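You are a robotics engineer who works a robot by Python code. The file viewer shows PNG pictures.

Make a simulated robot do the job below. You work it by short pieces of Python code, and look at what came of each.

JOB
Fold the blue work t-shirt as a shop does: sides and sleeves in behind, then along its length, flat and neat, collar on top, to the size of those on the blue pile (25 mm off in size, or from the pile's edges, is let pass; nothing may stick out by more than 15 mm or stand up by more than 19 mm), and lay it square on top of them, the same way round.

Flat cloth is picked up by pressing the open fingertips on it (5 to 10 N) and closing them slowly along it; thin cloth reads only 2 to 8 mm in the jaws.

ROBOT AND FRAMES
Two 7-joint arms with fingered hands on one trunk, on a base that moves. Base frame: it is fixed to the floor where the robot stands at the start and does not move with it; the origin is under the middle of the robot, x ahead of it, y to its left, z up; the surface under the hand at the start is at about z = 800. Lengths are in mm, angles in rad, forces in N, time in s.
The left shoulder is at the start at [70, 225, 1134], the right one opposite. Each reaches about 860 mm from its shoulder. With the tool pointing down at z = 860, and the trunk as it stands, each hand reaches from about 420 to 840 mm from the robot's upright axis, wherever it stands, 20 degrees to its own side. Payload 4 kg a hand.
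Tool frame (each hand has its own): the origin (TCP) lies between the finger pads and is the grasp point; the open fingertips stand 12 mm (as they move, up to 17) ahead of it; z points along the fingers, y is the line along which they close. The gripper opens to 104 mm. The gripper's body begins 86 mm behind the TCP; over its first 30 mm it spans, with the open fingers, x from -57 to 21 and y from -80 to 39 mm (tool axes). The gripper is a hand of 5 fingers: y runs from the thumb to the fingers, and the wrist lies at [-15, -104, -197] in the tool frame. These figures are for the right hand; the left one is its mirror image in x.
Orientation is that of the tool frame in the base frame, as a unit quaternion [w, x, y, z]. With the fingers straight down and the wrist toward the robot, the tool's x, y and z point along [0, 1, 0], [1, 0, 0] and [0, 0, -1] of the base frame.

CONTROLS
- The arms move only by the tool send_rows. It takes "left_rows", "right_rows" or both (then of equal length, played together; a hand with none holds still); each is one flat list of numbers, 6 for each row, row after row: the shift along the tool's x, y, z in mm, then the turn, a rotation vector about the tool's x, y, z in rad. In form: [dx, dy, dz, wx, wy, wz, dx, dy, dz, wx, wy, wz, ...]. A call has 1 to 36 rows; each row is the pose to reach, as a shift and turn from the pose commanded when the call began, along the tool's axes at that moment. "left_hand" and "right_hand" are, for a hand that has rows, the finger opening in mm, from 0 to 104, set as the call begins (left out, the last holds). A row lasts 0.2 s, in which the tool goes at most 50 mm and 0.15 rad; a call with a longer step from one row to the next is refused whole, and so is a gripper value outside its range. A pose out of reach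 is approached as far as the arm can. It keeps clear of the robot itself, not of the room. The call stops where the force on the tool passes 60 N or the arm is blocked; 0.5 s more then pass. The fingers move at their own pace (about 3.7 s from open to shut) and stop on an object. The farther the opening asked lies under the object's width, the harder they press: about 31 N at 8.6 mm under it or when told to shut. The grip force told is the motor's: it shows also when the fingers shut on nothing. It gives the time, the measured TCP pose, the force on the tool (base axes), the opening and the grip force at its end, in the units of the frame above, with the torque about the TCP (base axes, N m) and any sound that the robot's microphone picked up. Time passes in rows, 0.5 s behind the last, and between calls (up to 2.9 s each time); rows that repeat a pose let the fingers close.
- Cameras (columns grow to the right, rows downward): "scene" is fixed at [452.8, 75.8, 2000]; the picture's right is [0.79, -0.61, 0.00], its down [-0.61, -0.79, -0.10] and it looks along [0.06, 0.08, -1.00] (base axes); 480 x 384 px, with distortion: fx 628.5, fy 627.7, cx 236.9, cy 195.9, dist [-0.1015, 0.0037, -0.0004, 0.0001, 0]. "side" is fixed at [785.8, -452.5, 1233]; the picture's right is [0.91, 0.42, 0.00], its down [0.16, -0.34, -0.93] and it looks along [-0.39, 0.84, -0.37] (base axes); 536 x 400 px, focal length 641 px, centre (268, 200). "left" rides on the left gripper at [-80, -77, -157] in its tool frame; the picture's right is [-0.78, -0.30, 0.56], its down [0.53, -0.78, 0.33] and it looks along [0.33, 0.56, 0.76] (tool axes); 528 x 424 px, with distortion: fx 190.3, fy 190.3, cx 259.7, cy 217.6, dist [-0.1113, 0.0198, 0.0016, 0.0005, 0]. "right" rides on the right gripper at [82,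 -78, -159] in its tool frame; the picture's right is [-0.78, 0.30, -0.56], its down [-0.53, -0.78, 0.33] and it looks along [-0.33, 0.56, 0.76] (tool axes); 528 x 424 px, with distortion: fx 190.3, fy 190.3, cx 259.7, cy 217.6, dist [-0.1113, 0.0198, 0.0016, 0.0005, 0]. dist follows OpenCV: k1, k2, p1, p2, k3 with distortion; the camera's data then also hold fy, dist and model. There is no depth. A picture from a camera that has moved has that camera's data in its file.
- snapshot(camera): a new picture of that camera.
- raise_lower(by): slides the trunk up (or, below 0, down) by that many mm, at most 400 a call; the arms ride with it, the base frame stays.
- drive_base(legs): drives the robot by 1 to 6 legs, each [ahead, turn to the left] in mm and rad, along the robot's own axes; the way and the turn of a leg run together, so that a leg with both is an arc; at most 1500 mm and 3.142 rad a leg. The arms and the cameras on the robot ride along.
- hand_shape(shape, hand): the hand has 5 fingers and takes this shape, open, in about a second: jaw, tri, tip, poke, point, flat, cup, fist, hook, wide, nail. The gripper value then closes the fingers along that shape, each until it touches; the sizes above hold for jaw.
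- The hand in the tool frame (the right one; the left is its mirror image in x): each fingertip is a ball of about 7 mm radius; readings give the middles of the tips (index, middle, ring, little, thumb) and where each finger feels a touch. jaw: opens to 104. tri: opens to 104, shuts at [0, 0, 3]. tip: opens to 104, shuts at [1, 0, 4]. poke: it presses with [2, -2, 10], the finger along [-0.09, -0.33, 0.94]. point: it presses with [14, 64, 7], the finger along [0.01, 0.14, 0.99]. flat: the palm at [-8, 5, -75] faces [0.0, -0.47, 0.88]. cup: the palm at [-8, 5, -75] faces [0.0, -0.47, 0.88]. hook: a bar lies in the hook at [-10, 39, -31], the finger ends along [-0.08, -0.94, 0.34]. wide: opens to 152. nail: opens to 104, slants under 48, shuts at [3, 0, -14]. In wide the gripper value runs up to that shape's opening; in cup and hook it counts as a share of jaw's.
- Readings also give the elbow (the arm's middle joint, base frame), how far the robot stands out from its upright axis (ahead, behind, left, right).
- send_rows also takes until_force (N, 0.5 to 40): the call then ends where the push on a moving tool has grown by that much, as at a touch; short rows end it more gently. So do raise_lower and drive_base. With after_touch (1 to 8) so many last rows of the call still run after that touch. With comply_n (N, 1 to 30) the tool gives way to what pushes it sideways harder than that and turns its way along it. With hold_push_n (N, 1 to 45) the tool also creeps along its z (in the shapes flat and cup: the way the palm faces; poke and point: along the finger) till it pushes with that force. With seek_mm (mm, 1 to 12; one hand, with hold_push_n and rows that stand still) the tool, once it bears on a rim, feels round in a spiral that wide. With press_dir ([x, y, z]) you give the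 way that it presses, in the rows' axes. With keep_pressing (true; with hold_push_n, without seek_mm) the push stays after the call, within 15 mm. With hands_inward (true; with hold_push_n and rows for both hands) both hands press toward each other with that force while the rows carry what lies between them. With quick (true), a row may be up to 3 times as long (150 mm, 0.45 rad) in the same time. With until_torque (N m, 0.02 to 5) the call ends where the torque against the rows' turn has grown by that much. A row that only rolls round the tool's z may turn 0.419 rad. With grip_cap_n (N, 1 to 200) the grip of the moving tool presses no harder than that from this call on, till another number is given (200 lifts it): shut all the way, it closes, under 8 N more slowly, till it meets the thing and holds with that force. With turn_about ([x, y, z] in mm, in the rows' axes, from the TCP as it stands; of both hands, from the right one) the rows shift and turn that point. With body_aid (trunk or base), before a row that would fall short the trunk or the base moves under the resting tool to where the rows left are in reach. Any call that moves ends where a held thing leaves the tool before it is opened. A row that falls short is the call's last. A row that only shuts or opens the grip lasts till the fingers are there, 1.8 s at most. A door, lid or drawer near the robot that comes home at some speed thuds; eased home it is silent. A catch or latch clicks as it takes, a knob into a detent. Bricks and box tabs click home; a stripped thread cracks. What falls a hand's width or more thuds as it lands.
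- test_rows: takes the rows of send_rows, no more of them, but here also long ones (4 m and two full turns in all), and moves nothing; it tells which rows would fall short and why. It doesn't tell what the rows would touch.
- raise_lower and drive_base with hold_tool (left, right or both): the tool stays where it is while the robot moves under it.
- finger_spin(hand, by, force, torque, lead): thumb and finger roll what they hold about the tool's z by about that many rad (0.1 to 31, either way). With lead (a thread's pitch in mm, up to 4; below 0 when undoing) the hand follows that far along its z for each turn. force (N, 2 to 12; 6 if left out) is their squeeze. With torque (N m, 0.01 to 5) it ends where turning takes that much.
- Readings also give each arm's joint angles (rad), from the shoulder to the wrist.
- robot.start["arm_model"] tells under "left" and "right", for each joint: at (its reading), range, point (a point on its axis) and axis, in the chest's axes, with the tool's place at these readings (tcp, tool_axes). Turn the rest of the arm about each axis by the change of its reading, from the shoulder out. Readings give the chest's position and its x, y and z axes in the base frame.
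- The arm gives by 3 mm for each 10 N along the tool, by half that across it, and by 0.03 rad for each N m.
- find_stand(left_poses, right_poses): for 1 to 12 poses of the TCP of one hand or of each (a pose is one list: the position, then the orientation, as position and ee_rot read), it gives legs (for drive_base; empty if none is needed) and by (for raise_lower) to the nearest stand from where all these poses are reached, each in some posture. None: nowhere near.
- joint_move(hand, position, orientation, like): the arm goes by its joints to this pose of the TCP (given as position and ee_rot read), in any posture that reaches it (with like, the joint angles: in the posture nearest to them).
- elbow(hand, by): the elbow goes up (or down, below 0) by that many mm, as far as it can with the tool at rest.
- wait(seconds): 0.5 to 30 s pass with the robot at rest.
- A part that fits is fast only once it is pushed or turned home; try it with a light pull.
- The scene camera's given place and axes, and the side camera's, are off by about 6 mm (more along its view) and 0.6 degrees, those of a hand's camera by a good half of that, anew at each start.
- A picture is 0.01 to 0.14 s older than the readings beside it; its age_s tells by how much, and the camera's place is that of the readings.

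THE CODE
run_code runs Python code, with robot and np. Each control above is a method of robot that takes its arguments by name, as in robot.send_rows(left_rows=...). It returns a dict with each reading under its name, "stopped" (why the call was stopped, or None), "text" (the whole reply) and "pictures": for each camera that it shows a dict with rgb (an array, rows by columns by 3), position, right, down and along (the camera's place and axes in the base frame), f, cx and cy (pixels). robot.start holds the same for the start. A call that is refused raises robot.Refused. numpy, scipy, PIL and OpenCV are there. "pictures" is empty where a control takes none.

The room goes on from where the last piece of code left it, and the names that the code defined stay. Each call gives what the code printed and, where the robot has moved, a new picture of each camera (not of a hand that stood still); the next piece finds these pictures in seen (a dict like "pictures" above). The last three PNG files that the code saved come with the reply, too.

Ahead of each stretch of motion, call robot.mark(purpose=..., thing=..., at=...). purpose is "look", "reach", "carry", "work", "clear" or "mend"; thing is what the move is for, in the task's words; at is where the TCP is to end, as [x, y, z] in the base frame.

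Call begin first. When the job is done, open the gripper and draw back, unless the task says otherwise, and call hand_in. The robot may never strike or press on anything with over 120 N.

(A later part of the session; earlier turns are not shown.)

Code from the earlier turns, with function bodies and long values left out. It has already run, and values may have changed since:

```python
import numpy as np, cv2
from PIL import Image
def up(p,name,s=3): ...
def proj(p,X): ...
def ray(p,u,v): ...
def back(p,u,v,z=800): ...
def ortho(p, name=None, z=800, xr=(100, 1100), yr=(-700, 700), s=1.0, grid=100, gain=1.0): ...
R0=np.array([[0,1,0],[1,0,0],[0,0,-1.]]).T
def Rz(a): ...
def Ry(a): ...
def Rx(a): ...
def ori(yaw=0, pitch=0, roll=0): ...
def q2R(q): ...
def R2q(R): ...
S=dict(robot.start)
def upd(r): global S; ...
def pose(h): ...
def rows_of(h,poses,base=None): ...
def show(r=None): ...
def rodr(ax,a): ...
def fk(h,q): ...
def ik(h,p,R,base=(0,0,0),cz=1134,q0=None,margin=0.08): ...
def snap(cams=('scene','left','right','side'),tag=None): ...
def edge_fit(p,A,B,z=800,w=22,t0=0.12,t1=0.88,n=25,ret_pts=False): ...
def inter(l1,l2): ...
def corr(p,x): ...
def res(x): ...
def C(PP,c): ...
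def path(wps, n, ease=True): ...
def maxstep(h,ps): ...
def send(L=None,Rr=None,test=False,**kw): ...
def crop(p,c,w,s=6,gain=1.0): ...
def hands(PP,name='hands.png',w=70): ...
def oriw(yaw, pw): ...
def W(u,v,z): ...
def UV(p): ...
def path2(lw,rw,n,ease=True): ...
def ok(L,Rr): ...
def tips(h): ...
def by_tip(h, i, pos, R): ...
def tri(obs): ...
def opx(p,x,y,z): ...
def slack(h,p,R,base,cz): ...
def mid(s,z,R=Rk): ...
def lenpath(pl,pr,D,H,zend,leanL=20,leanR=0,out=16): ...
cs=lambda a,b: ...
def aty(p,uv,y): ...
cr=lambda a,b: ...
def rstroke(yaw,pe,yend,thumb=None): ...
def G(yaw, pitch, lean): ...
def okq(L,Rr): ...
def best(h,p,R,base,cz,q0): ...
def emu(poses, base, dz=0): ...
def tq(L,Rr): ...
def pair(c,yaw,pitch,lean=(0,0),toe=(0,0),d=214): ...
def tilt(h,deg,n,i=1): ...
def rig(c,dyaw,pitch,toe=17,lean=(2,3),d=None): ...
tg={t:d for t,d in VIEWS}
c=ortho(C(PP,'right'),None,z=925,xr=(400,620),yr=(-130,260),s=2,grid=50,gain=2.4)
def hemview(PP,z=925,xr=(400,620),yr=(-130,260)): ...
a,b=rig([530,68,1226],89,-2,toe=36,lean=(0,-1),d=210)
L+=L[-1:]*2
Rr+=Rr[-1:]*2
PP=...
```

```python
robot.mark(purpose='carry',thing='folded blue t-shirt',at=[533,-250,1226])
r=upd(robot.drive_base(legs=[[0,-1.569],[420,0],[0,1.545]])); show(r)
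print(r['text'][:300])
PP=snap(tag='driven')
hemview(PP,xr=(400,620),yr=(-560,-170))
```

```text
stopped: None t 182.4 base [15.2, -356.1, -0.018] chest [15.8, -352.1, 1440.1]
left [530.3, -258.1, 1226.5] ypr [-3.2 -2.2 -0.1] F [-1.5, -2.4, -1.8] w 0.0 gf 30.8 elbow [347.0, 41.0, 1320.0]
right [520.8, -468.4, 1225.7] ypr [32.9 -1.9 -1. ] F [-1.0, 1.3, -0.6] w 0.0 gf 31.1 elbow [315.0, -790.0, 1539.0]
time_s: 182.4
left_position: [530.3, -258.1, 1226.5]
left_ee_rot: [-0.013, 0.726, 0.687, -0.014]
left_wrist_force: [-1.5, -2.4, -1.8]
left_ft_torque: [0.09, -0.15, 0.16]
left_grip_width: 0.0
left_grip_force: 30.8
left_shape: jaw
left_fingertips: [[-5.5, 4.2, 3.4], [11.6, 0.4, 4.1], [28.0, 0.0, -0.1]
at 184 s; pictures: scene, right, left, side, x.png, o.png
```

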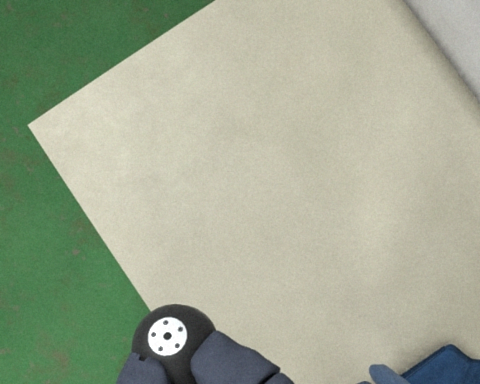

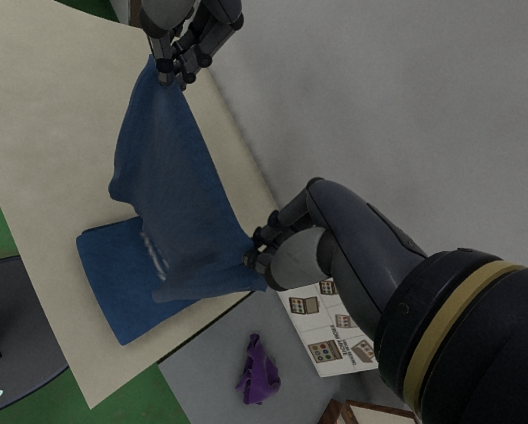

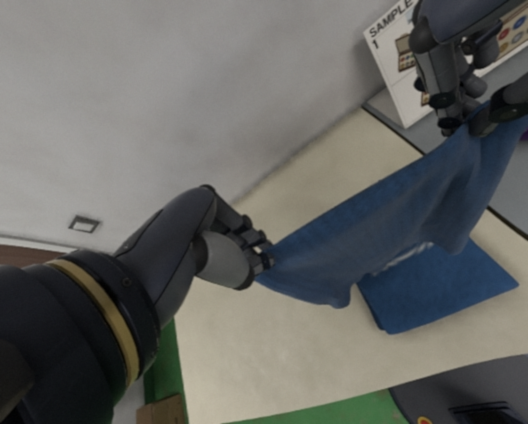

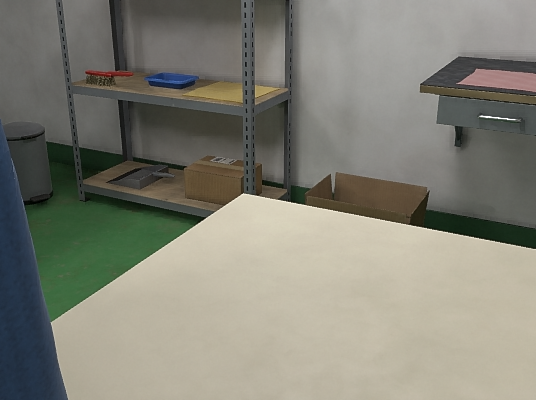

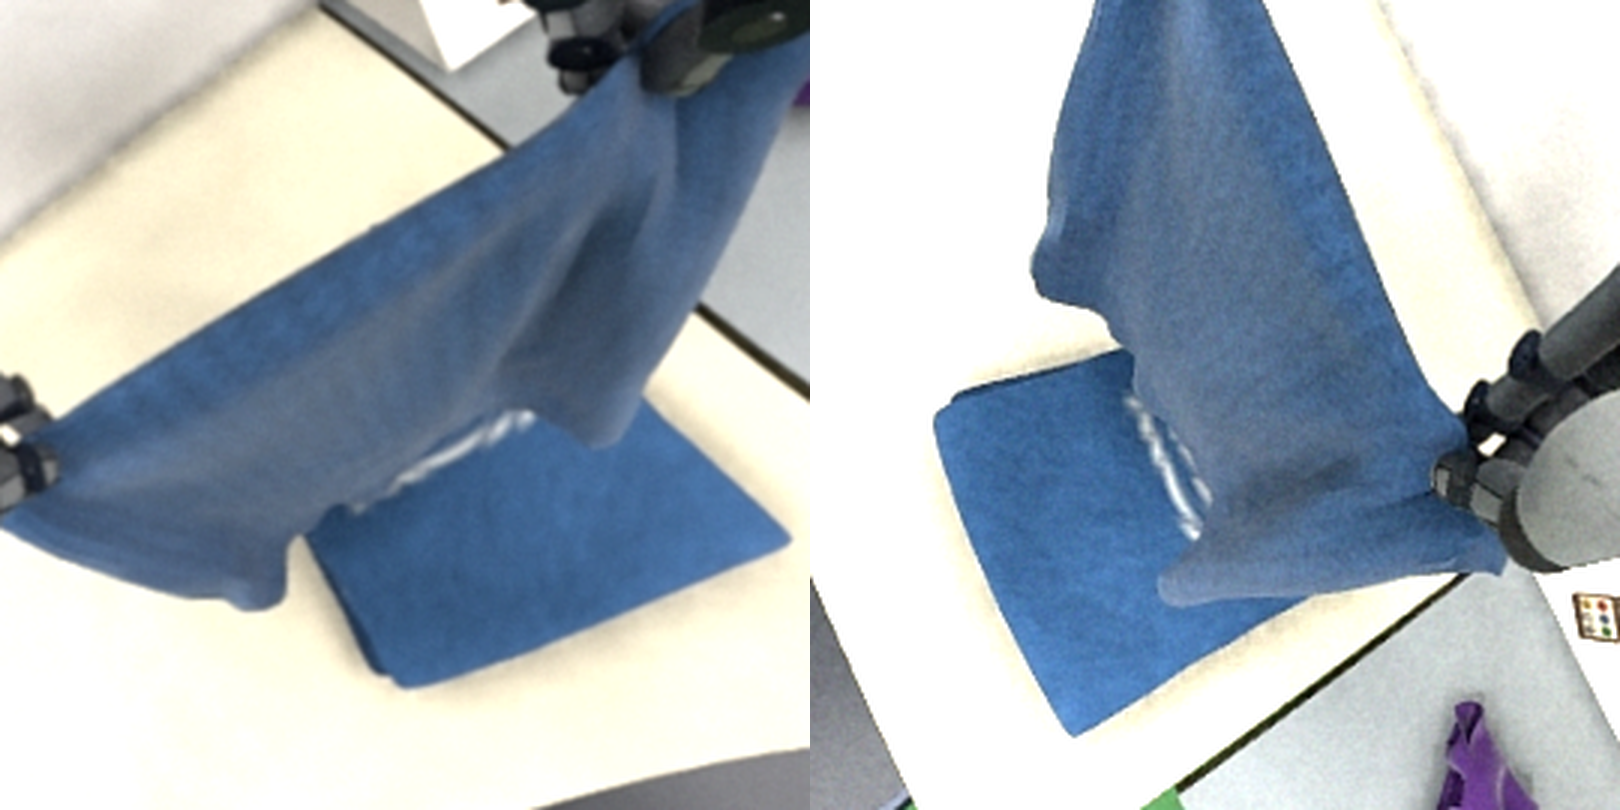

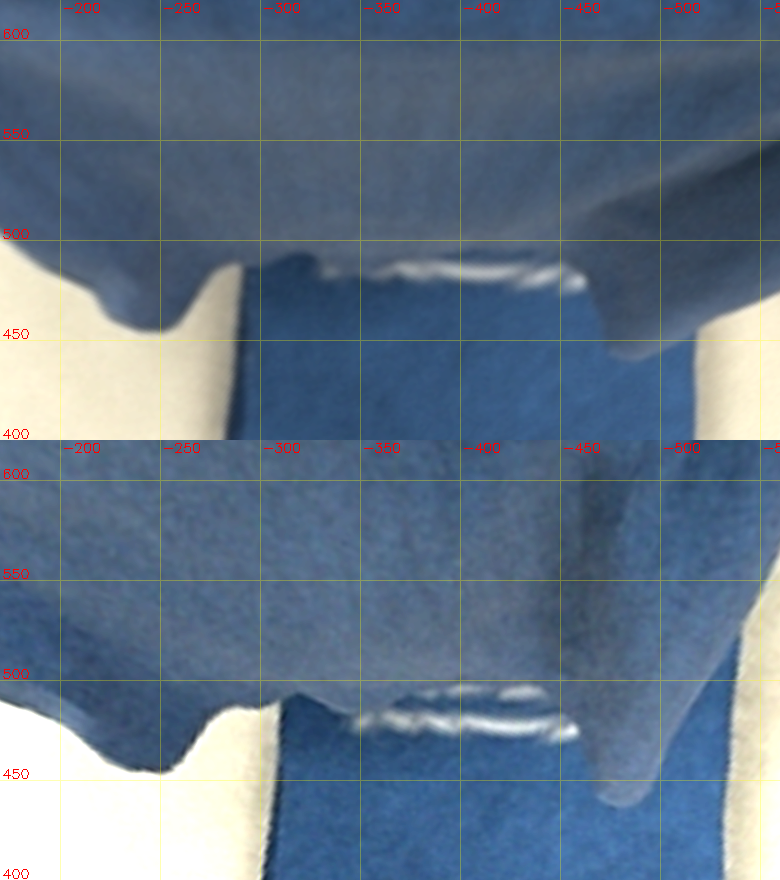

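```python
ims=[ortho(C(PP,c),None,z=835,xr=(320,560),yr=(-590,-250),s=2.5,grid=20,gain=g) for c,g in (('left',1.5),('right',2.1))]
Image.fromarray(np.hstack(ims)).save('o.png')
ims=[ortho(C(tg['hang'],c),None,z=835,xr=(320,730),yr=(-590,-250),s=2.5,grid=20,gain=g) for c,g in (('left',1.5),('right',2.1))]
Image.fromarray(np.hstack(ims)).save('o2.png')
ortho(C(PP,'scene'),'o3.png',z=830,xr=(520,740),yr=(-420,-240),s=3,grid=20,gain=1.6)
```

```text
at 184 s; pictures: o.png, o2.png, o3.png
```

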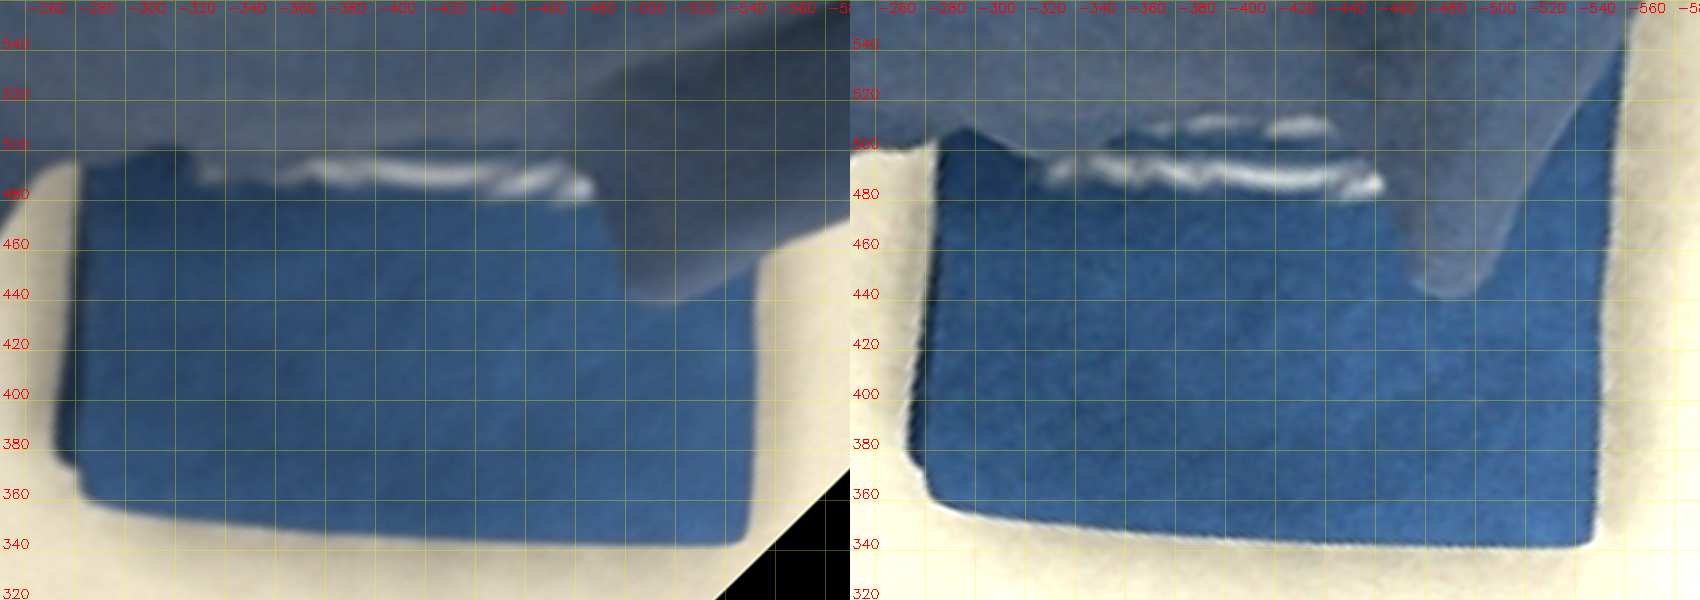

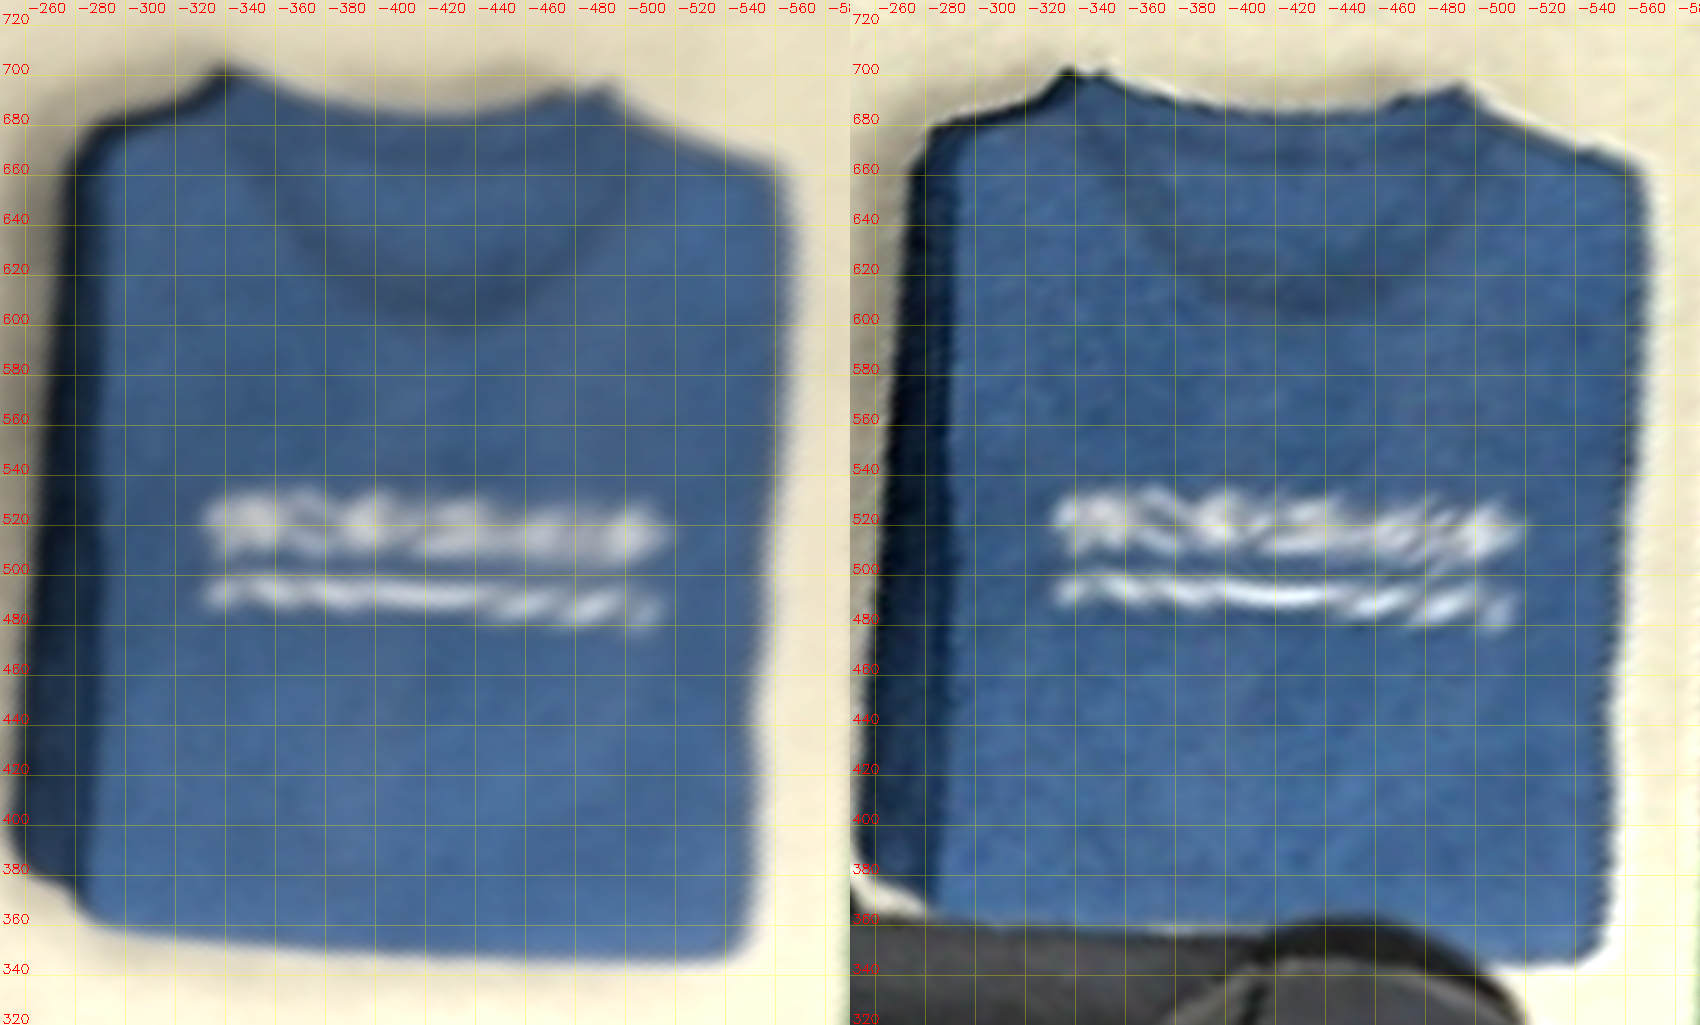

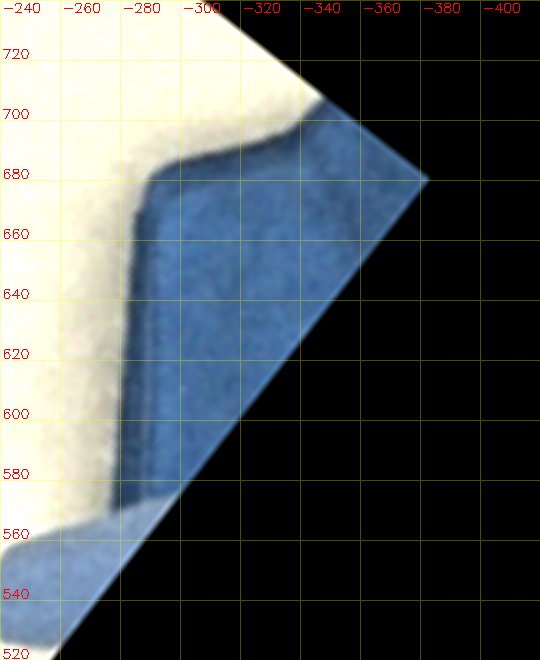

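```python
def pinchpt(h):
    f=np.array(S[h+'_fingertips']); return (f[4]+(f[0]+f[1])/2)/2
PL,PR=pinchpt('left'),pinchpt('right')
wl=pose('left')[0]+pose('left')[1]@PL; wr=pose('right')[0]+pose('right')[1]@PR
D0=np.linalg.norm(wl-wr); print(PL,PR,wl,wr,D0, S['left_fingertips'],S['right_fingertips'])
def yc(x): return -414-0.0485*(x-360)
def lay(x,z,pw,toe=36,yaw=-3.3,dy=0,d=None,toel=0):
    d=d or D0-0.7
    c=np.array([x,yc(x)+dy,z]); e=Rz(yaw)@np.array([0,1,0.])
    Rl=Rz(yaw)@Ry(-pw)@Rz(-toel)@R0; Rr_=Rz(yaw)@Ry(-pw)@Rz(toe)@R0
    return (c+e*d/2-Rl@PL,Rl),(c-e*d/2-Rr_@PR,Rr_)
LAY=[(760,1188,-2,36),(752,1150,-2,36),(733,1124,-2,36),(680,1116,-2,36),(620,1098,0,35),(552,1064,5,32),(488,1016,12,29),(430,958,22,25),(388,901,34,22),(372,872,40,20)]
P=[lay(x,z,pw,toe,dy=-3*min(1,(x-360)/300)) for x,z,pw,toe in LAY]
print(tq([p[0] for p in P],[p[1] for p in P]))
for h,(p,R) in zip(('left','right'),P[-1]):
    print(h,np.round(p+np.array(S[h+'_fingertips'])@R.T),'wrist',np.round(p+R@np.array([15 if h=='left' else -15,-104,-197])),'cam',np.round(p+R@np.array([-80 if h=='left' else 82,-78,-158])))
```

```text
[ 0.125 -4.5    2.925] [ 1.275 -4.025  2.7  ] [ 525.70524835 -257.72799452 1223.74843333] [ 516.67936403 -469.6019213  1223.11311105] 212.0670438110333 [[-5.5, 4.2, 3.4], [11.6, 0.4, 4.1], [28.0, 0.0, -0.1], [42.8, 1.3, -11.7], [-2.8, -11.3, 2.1]] [[7.3, 5.3, 5.4], [-12.2, -0.6, 2.4], [-27.0, 0.0, -0.2], [-43.1, 1.3, -13.0], [5.0, -10.4, 1.5]]
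['every row is in reach']
left [[ 385. -315.  877.]
 [ 383. -298.  874.]
 [ 381. -281.  877.]
 [ 376. -266.  887.]
 [ 372. -312.  868.]] wrist [ 175. -283.  961.] cam [ 214. -380.  948.]
right [[ 373. -512.  874.]
 [ 371. -532.  877.]
 [ 373. -546.  883.]
 [ 369. -560.  897.]
 [ 360. -519.  868.]] wrist [ 167. -558.  968.] cam [ 191. -460.  933.]
at 184 s; pictures: scene, side
```

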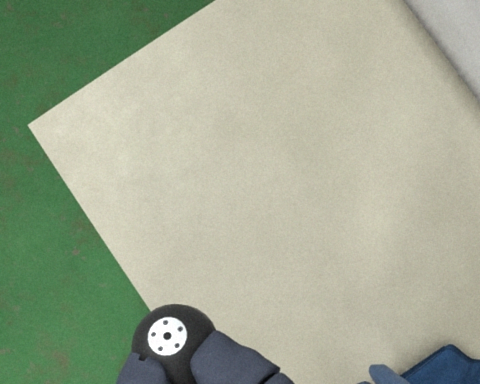

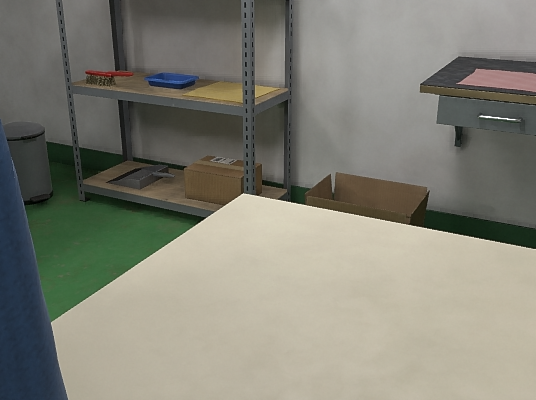

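```python
print('sign corner',np.round(back(C(tg['hang'],'right'),272,76,800)), 'cam px',proj(C(PP,'left'),[786,-452,1233]),proj(C(PP,'right'),[786,-452,1233]))
robot.mark(purpose='carry',thing='folded blue t-shirt',at=list(map(float,P[0][0][0])))
m=lay(690,1216,-2,36,dy=12)
L,Rr=path2([pose('left'),m[0],P[0][0]],[pose('right'),m[1],P[0][1]],18)
if ok(L,Rr):
    r=send(L,Rr)
    PP=snap(tag='laystart')
    ims=[ortho(C(PP,c),None,z=z,xr=(560,800),yr=(-620,-240),s=2,grid=20,gain=g) for c,g in (('left',1.5),('right',2.1)) for z in (835,888)]
    Image.fromarray(np.vstack([np.hstack(ims[:2]),np.hstack(ims[2:])])).save('o.png')
```

```text
sign corner [ 798. -696.  800.] cam px [293.33527641  47.55602405] [351.83006974 175.78275781]
['every row is in reach'] [(np.float64(17.5), 0.0), (np.float64(17.3), 0.004)]
stopped: None t 188.1 base [15.2, -356.1, -0.018] chest [15.8, -352.5, 1439.8]
left [770.2, -332.1, 1190.6] ypr [-3.3 -2.2 -0.1] F [-0.3, -1.4, -1.3] w 0.0 gf 30.8 elbow [412.0, -146.0, 1369.0]
right [757.5, -541.2, 1190.8] ypr [32.7 -1.8  1.1] F [-1.7, -0.6, -0.9] w 0.0 gf 31.1 elbow [390.0, -696.0, 1440.0]
at 189 s; pictures: scene, right, left, side, o.png
```

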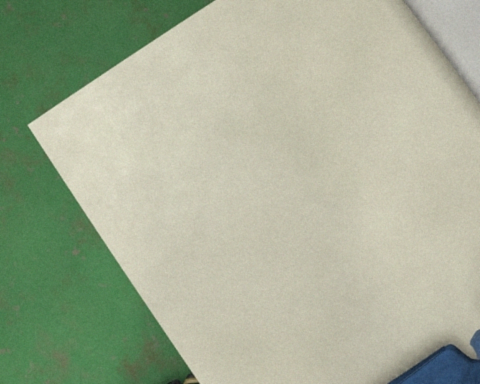

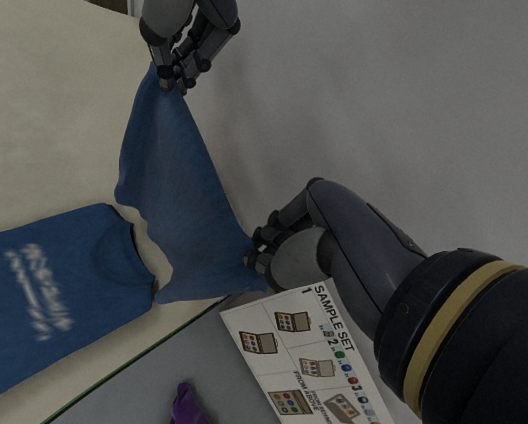

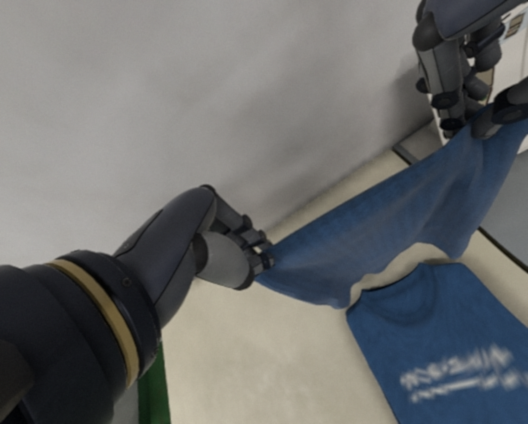

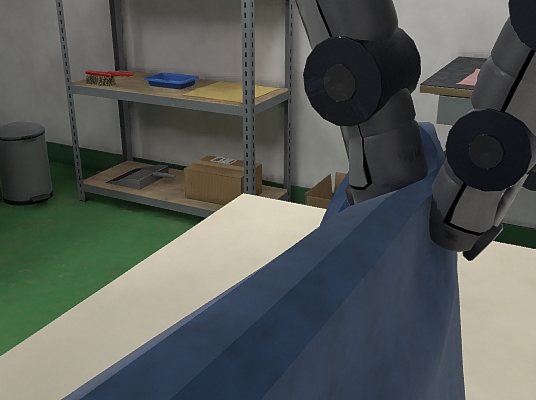

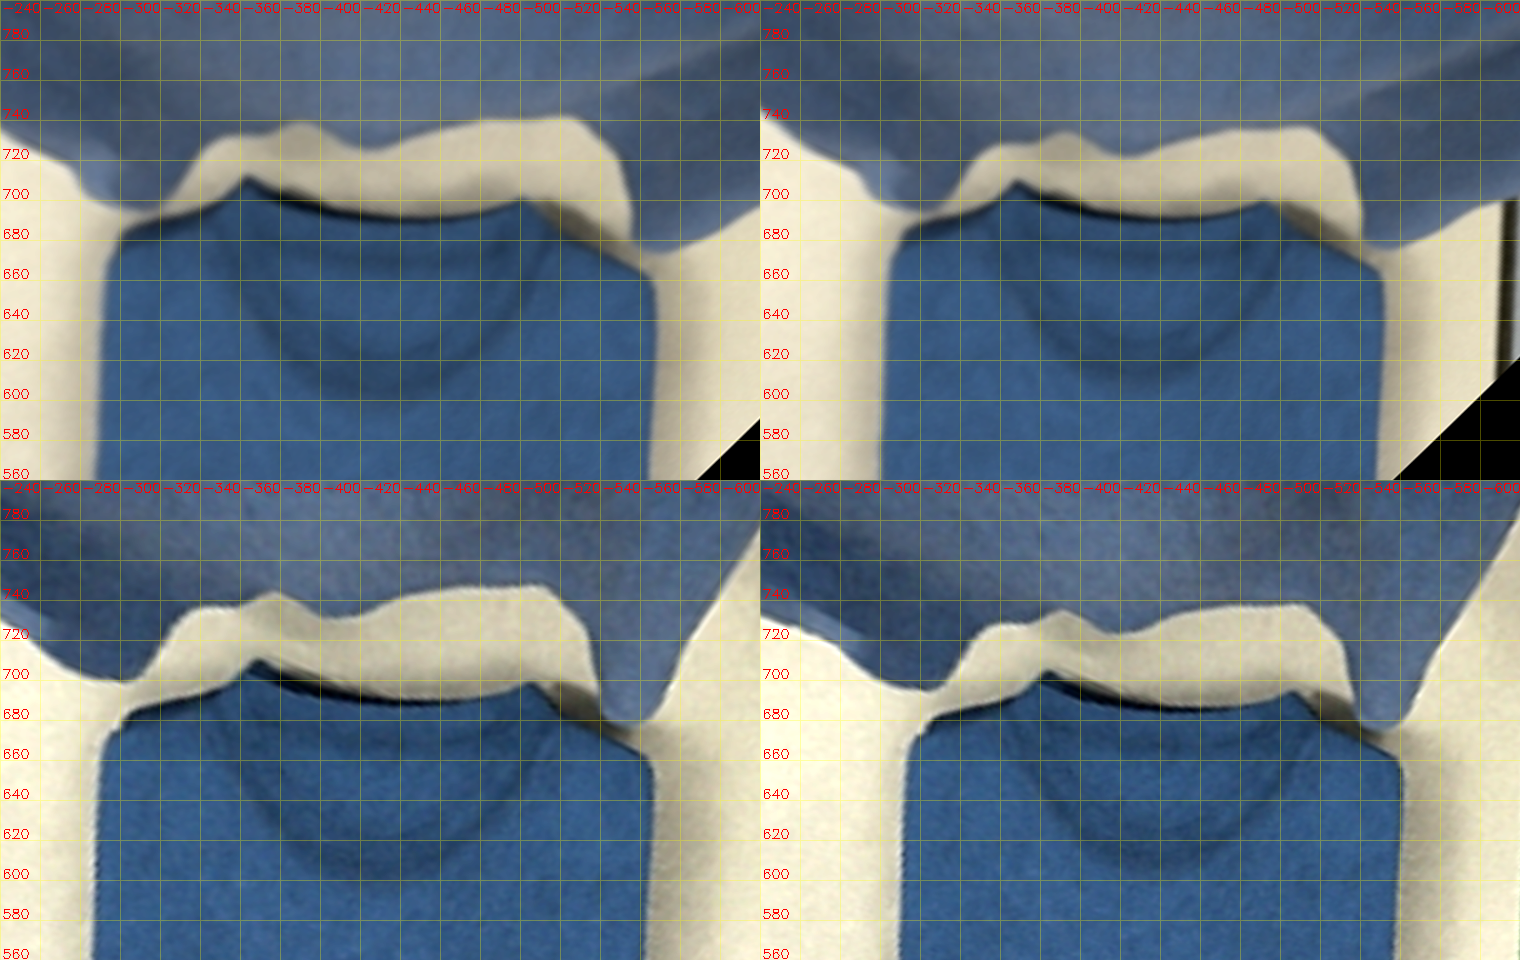

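```python
LAY=[(760,1160,-2,36,-4),(755,1133,-2,36,-4),(735,1120,-2,36,-2),(680,1114,-2,36,1),(620,1097,0,35,0),(552,1064,5,32,-1)]
P=[lay(x,z,pw,toe,dy=dy) for x,z,pw,toe,dy in LAY]
robot.mark(purpose='carry',thing='folded blue t-shirt',at=[378,-311,872])
L,Rr=path2([pose('left')]+[p[0] for p in P],[pose('right')]+[p[1] for p in P],24)
if ok(L,Rr):
    r=send(L,Rr)
    PP=snap(tag='laymid')
    Image.fromarray(np.hstack([crop(PP['left'],(390,270),135,3,1.8),crop(PP['right'],(170,265),135,3,2.6)])).save('x.png')
    ortho(C(PP,'scene'),'o3.png',z=850,xr=(520,800),yr=(-420,-220),s=3,grid=20,gain=1.6)
```

```text
['every row is in reach'] [(np.float64(14.5), 0.014), (np.float64(14.5), 0.017)]
stopped: None t 195.0 base [15.2, -356.1, -0.018] chest [15.7, -352.6, 1440.0]
left [562.3, -317.5, 1066.9] ypr [-3.3  5.   0.3] F [0.1, -1.4, 0.3] w 0.0 gf 31.3 elbow [326.0, -8.0, 1243.0]
right [550.4, -528.8, 1066.7] ypr [28.8  4.4 -2.6] F [-0.7, 0.3, -0.4] w 0.0 gf 31.2 elbow [302.0, -822.0, 1403.0]
at 196 s; pictures: scene, right, left, side, x.png, o3.png
```

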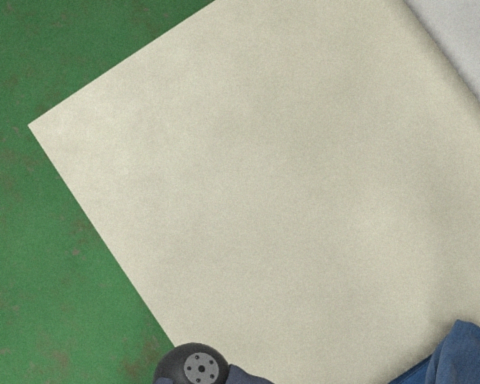

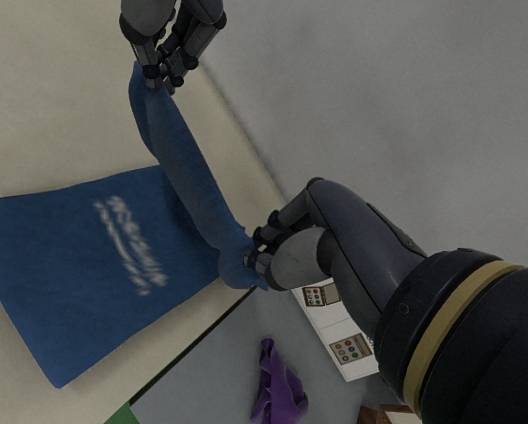

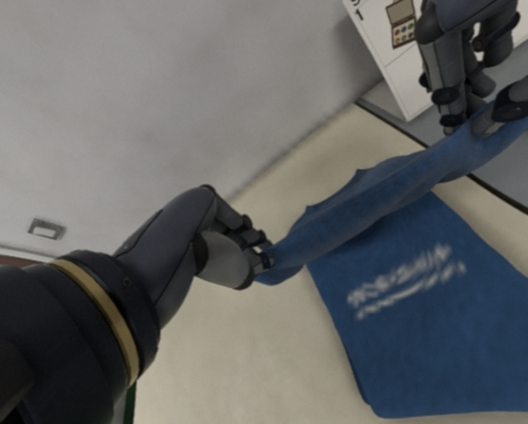

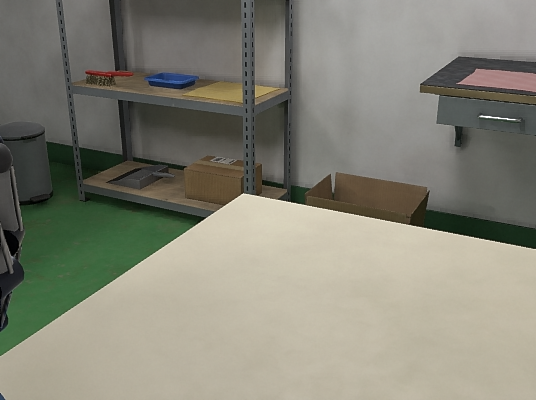

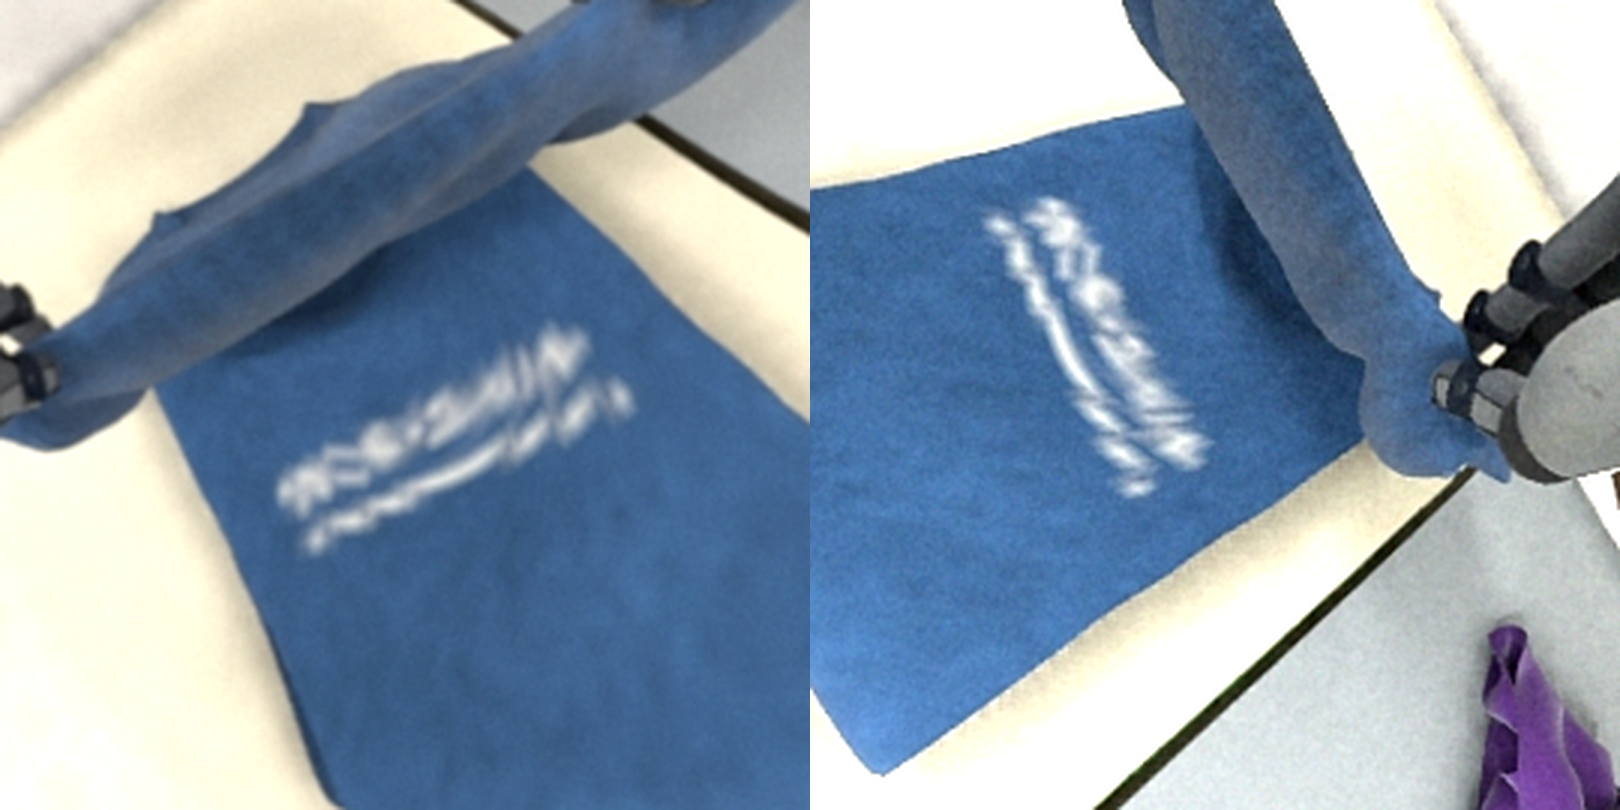

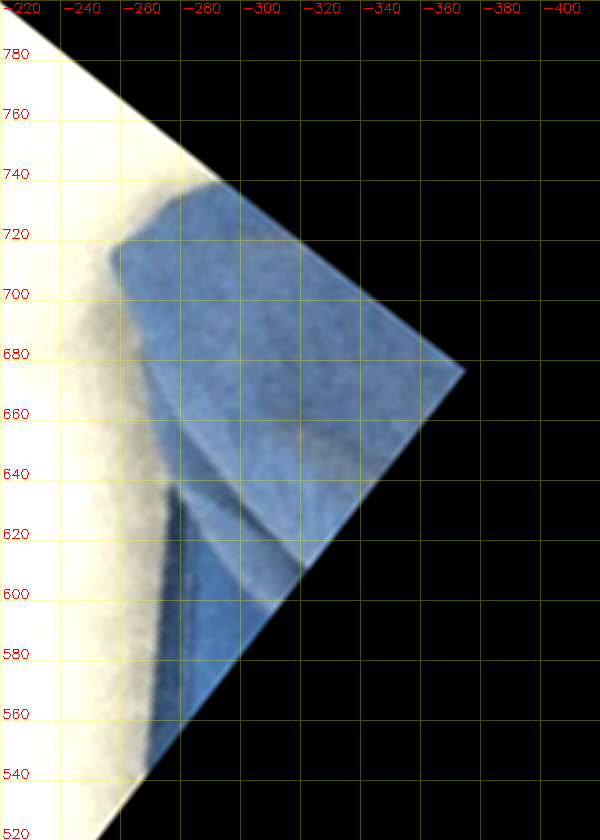

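```python
lc=C(PP,'left'); rc=C(PP,'right'); sc=C(PP,'scene')
print(lc['position'],rc['position'])
for z in (810,830,850):
    print(z,np.round(back(lc,307.3,205.8,z)),np.round(back(lc,357.3,169,z)),np.round(back(rc,244.3,227.5,z)),np.round(back(sc,455.5,320,z)))
print(tri([(lc,(357.3,169)),(rc,(244.3,227.5))]))
Image.fromarray(np.hstack([crop(PP['left'],(350,210),90,5,1.8),crop(PP['scene'],(440,345),45,10,1.8)])).save('x.png')
ims=[ortho(C(PP,c),None,z=835,xr=(520,820),yr=(-640,-220),s=2,grid=20,gain=g) for c,g in (('left',1.5),('right',2.1))]
Image.fromarray(np.hstack(ims)).save('o.png')
```

```text
[ 463.4475066  -395.52511788 1222.11682363] [ 431.12486032 -494.16846529 1212.09941127]
810 [ 768. -359.  810.] [ 768. -511.  810.] [ 767. -511.  810.] [ 721. -268.  810.]
830 [ 753. -360.  830.] [ 753. -506.  830.] [ 750. -510.  830.] [ 717. -262.  830.]
850 [ 738. -362.  850.] [ 738. -500.  850.] [ 733. -509.  850.] [ 712. -256.  850.]
(array([ 766.4, -510.6,  811.1]), [0.4, 0.4])
at 196 s; pictures: x.png, o.png
```

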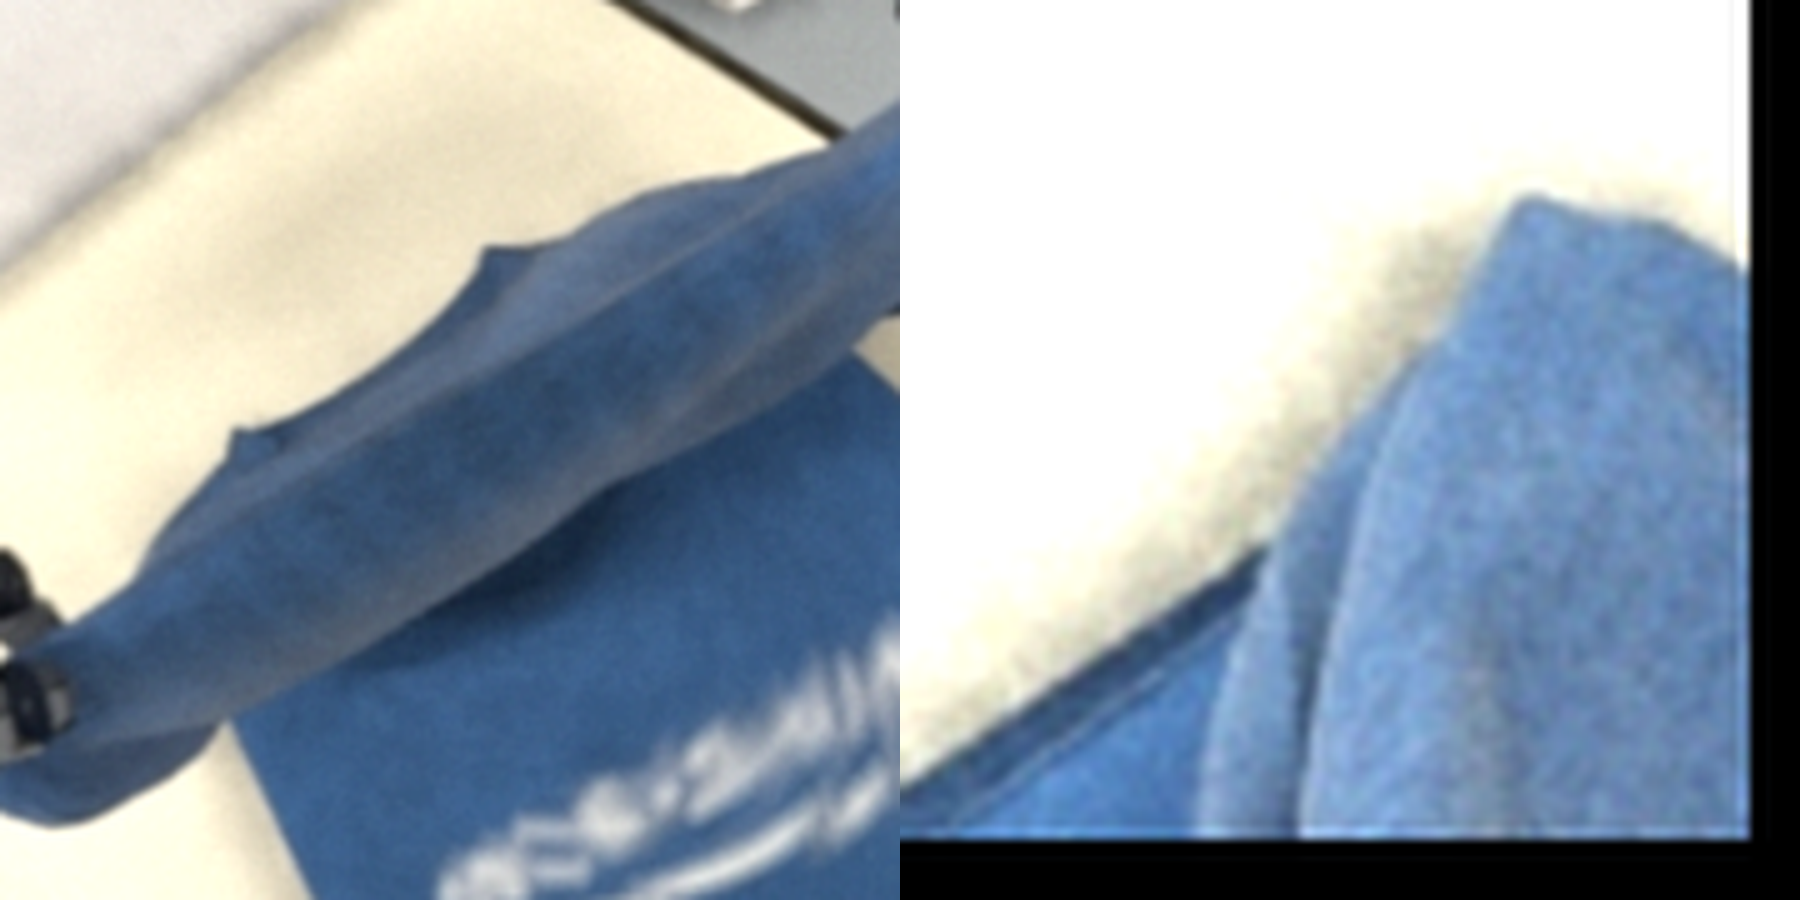

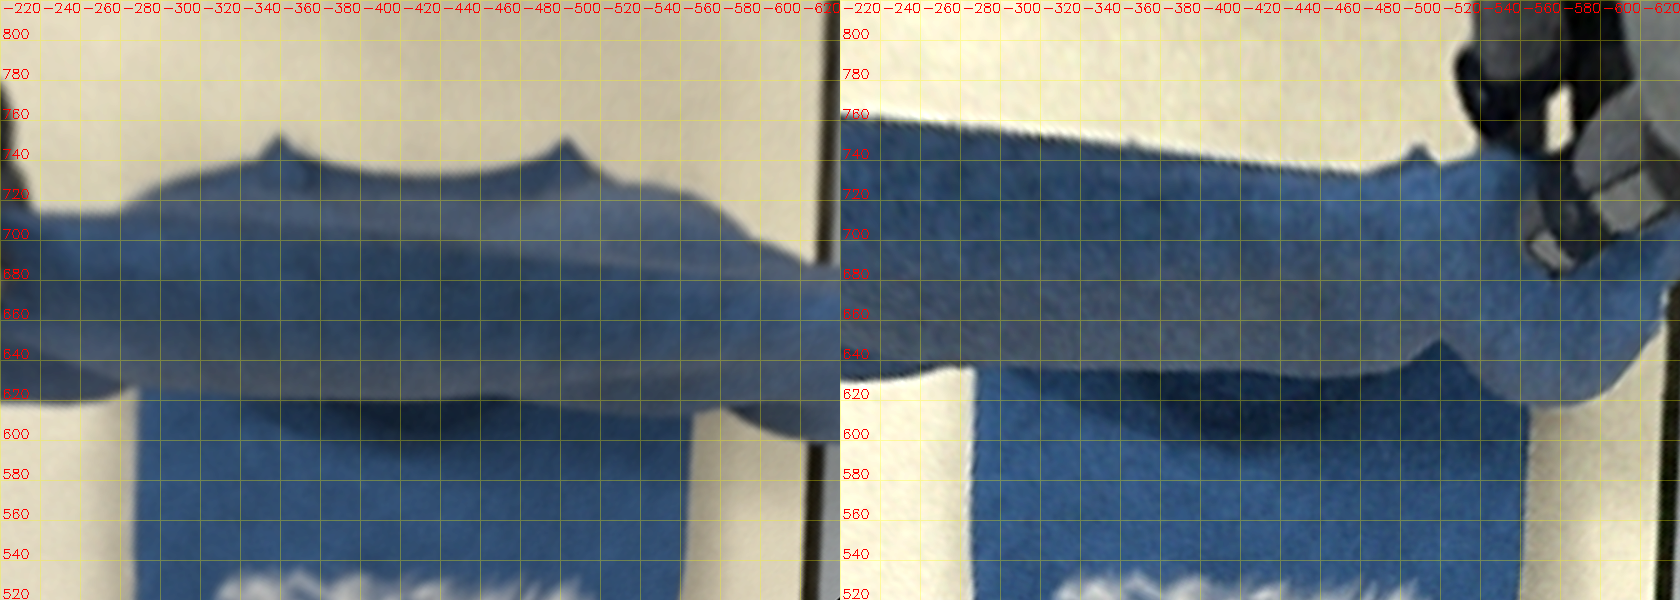

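```python
def avg(cam,n=8):
    ps=[robot.snapshot(camera=cam)['pictures'][cam] for _ in range(n)]
    p=dict(ps[-1]); st=np.array([q['rgb'] for q in ps],float); print(cam,'noise',st.std(0).mean().round(2)); p['f32']=st.mean(0); p['rgb']=np.round(p['f32']).astype(np.uint8); return p
def enh(p,box,s,lo,hi):
    g=p['f32'][box[1]:box[3],box[0]:box[2],2].astype(np.float32) if 'f32' in p else p['rgb'][box[1]:box[3],box[0]:box[2],2].astype(np.float32)
    g=cv2.resize(g,None,fx=s,fy=s,interpolation=cv2.INTER_CUBIC)
    return np.clip((g-lo)/(hi-lo)*255,0,255).astype(np.uint8)
sa=avg('scene'); la=avg('left'); ra=avg('right')
print(sa['rgb'][340,462],la['rgb'][185,360])
Image.fromarray(enh(sa,(400,300,480,384),11,80,140)).save('x.png')
Image.fromarray(enh(la,(250,130,480,300),6,50,125)).save('l.png')
```

```text
scene noise 2.34
left noise 6.04
right noise 3.07
[ 62  83 106] [56 67 82]
at 196 s; pictures: x.png, l.png
```

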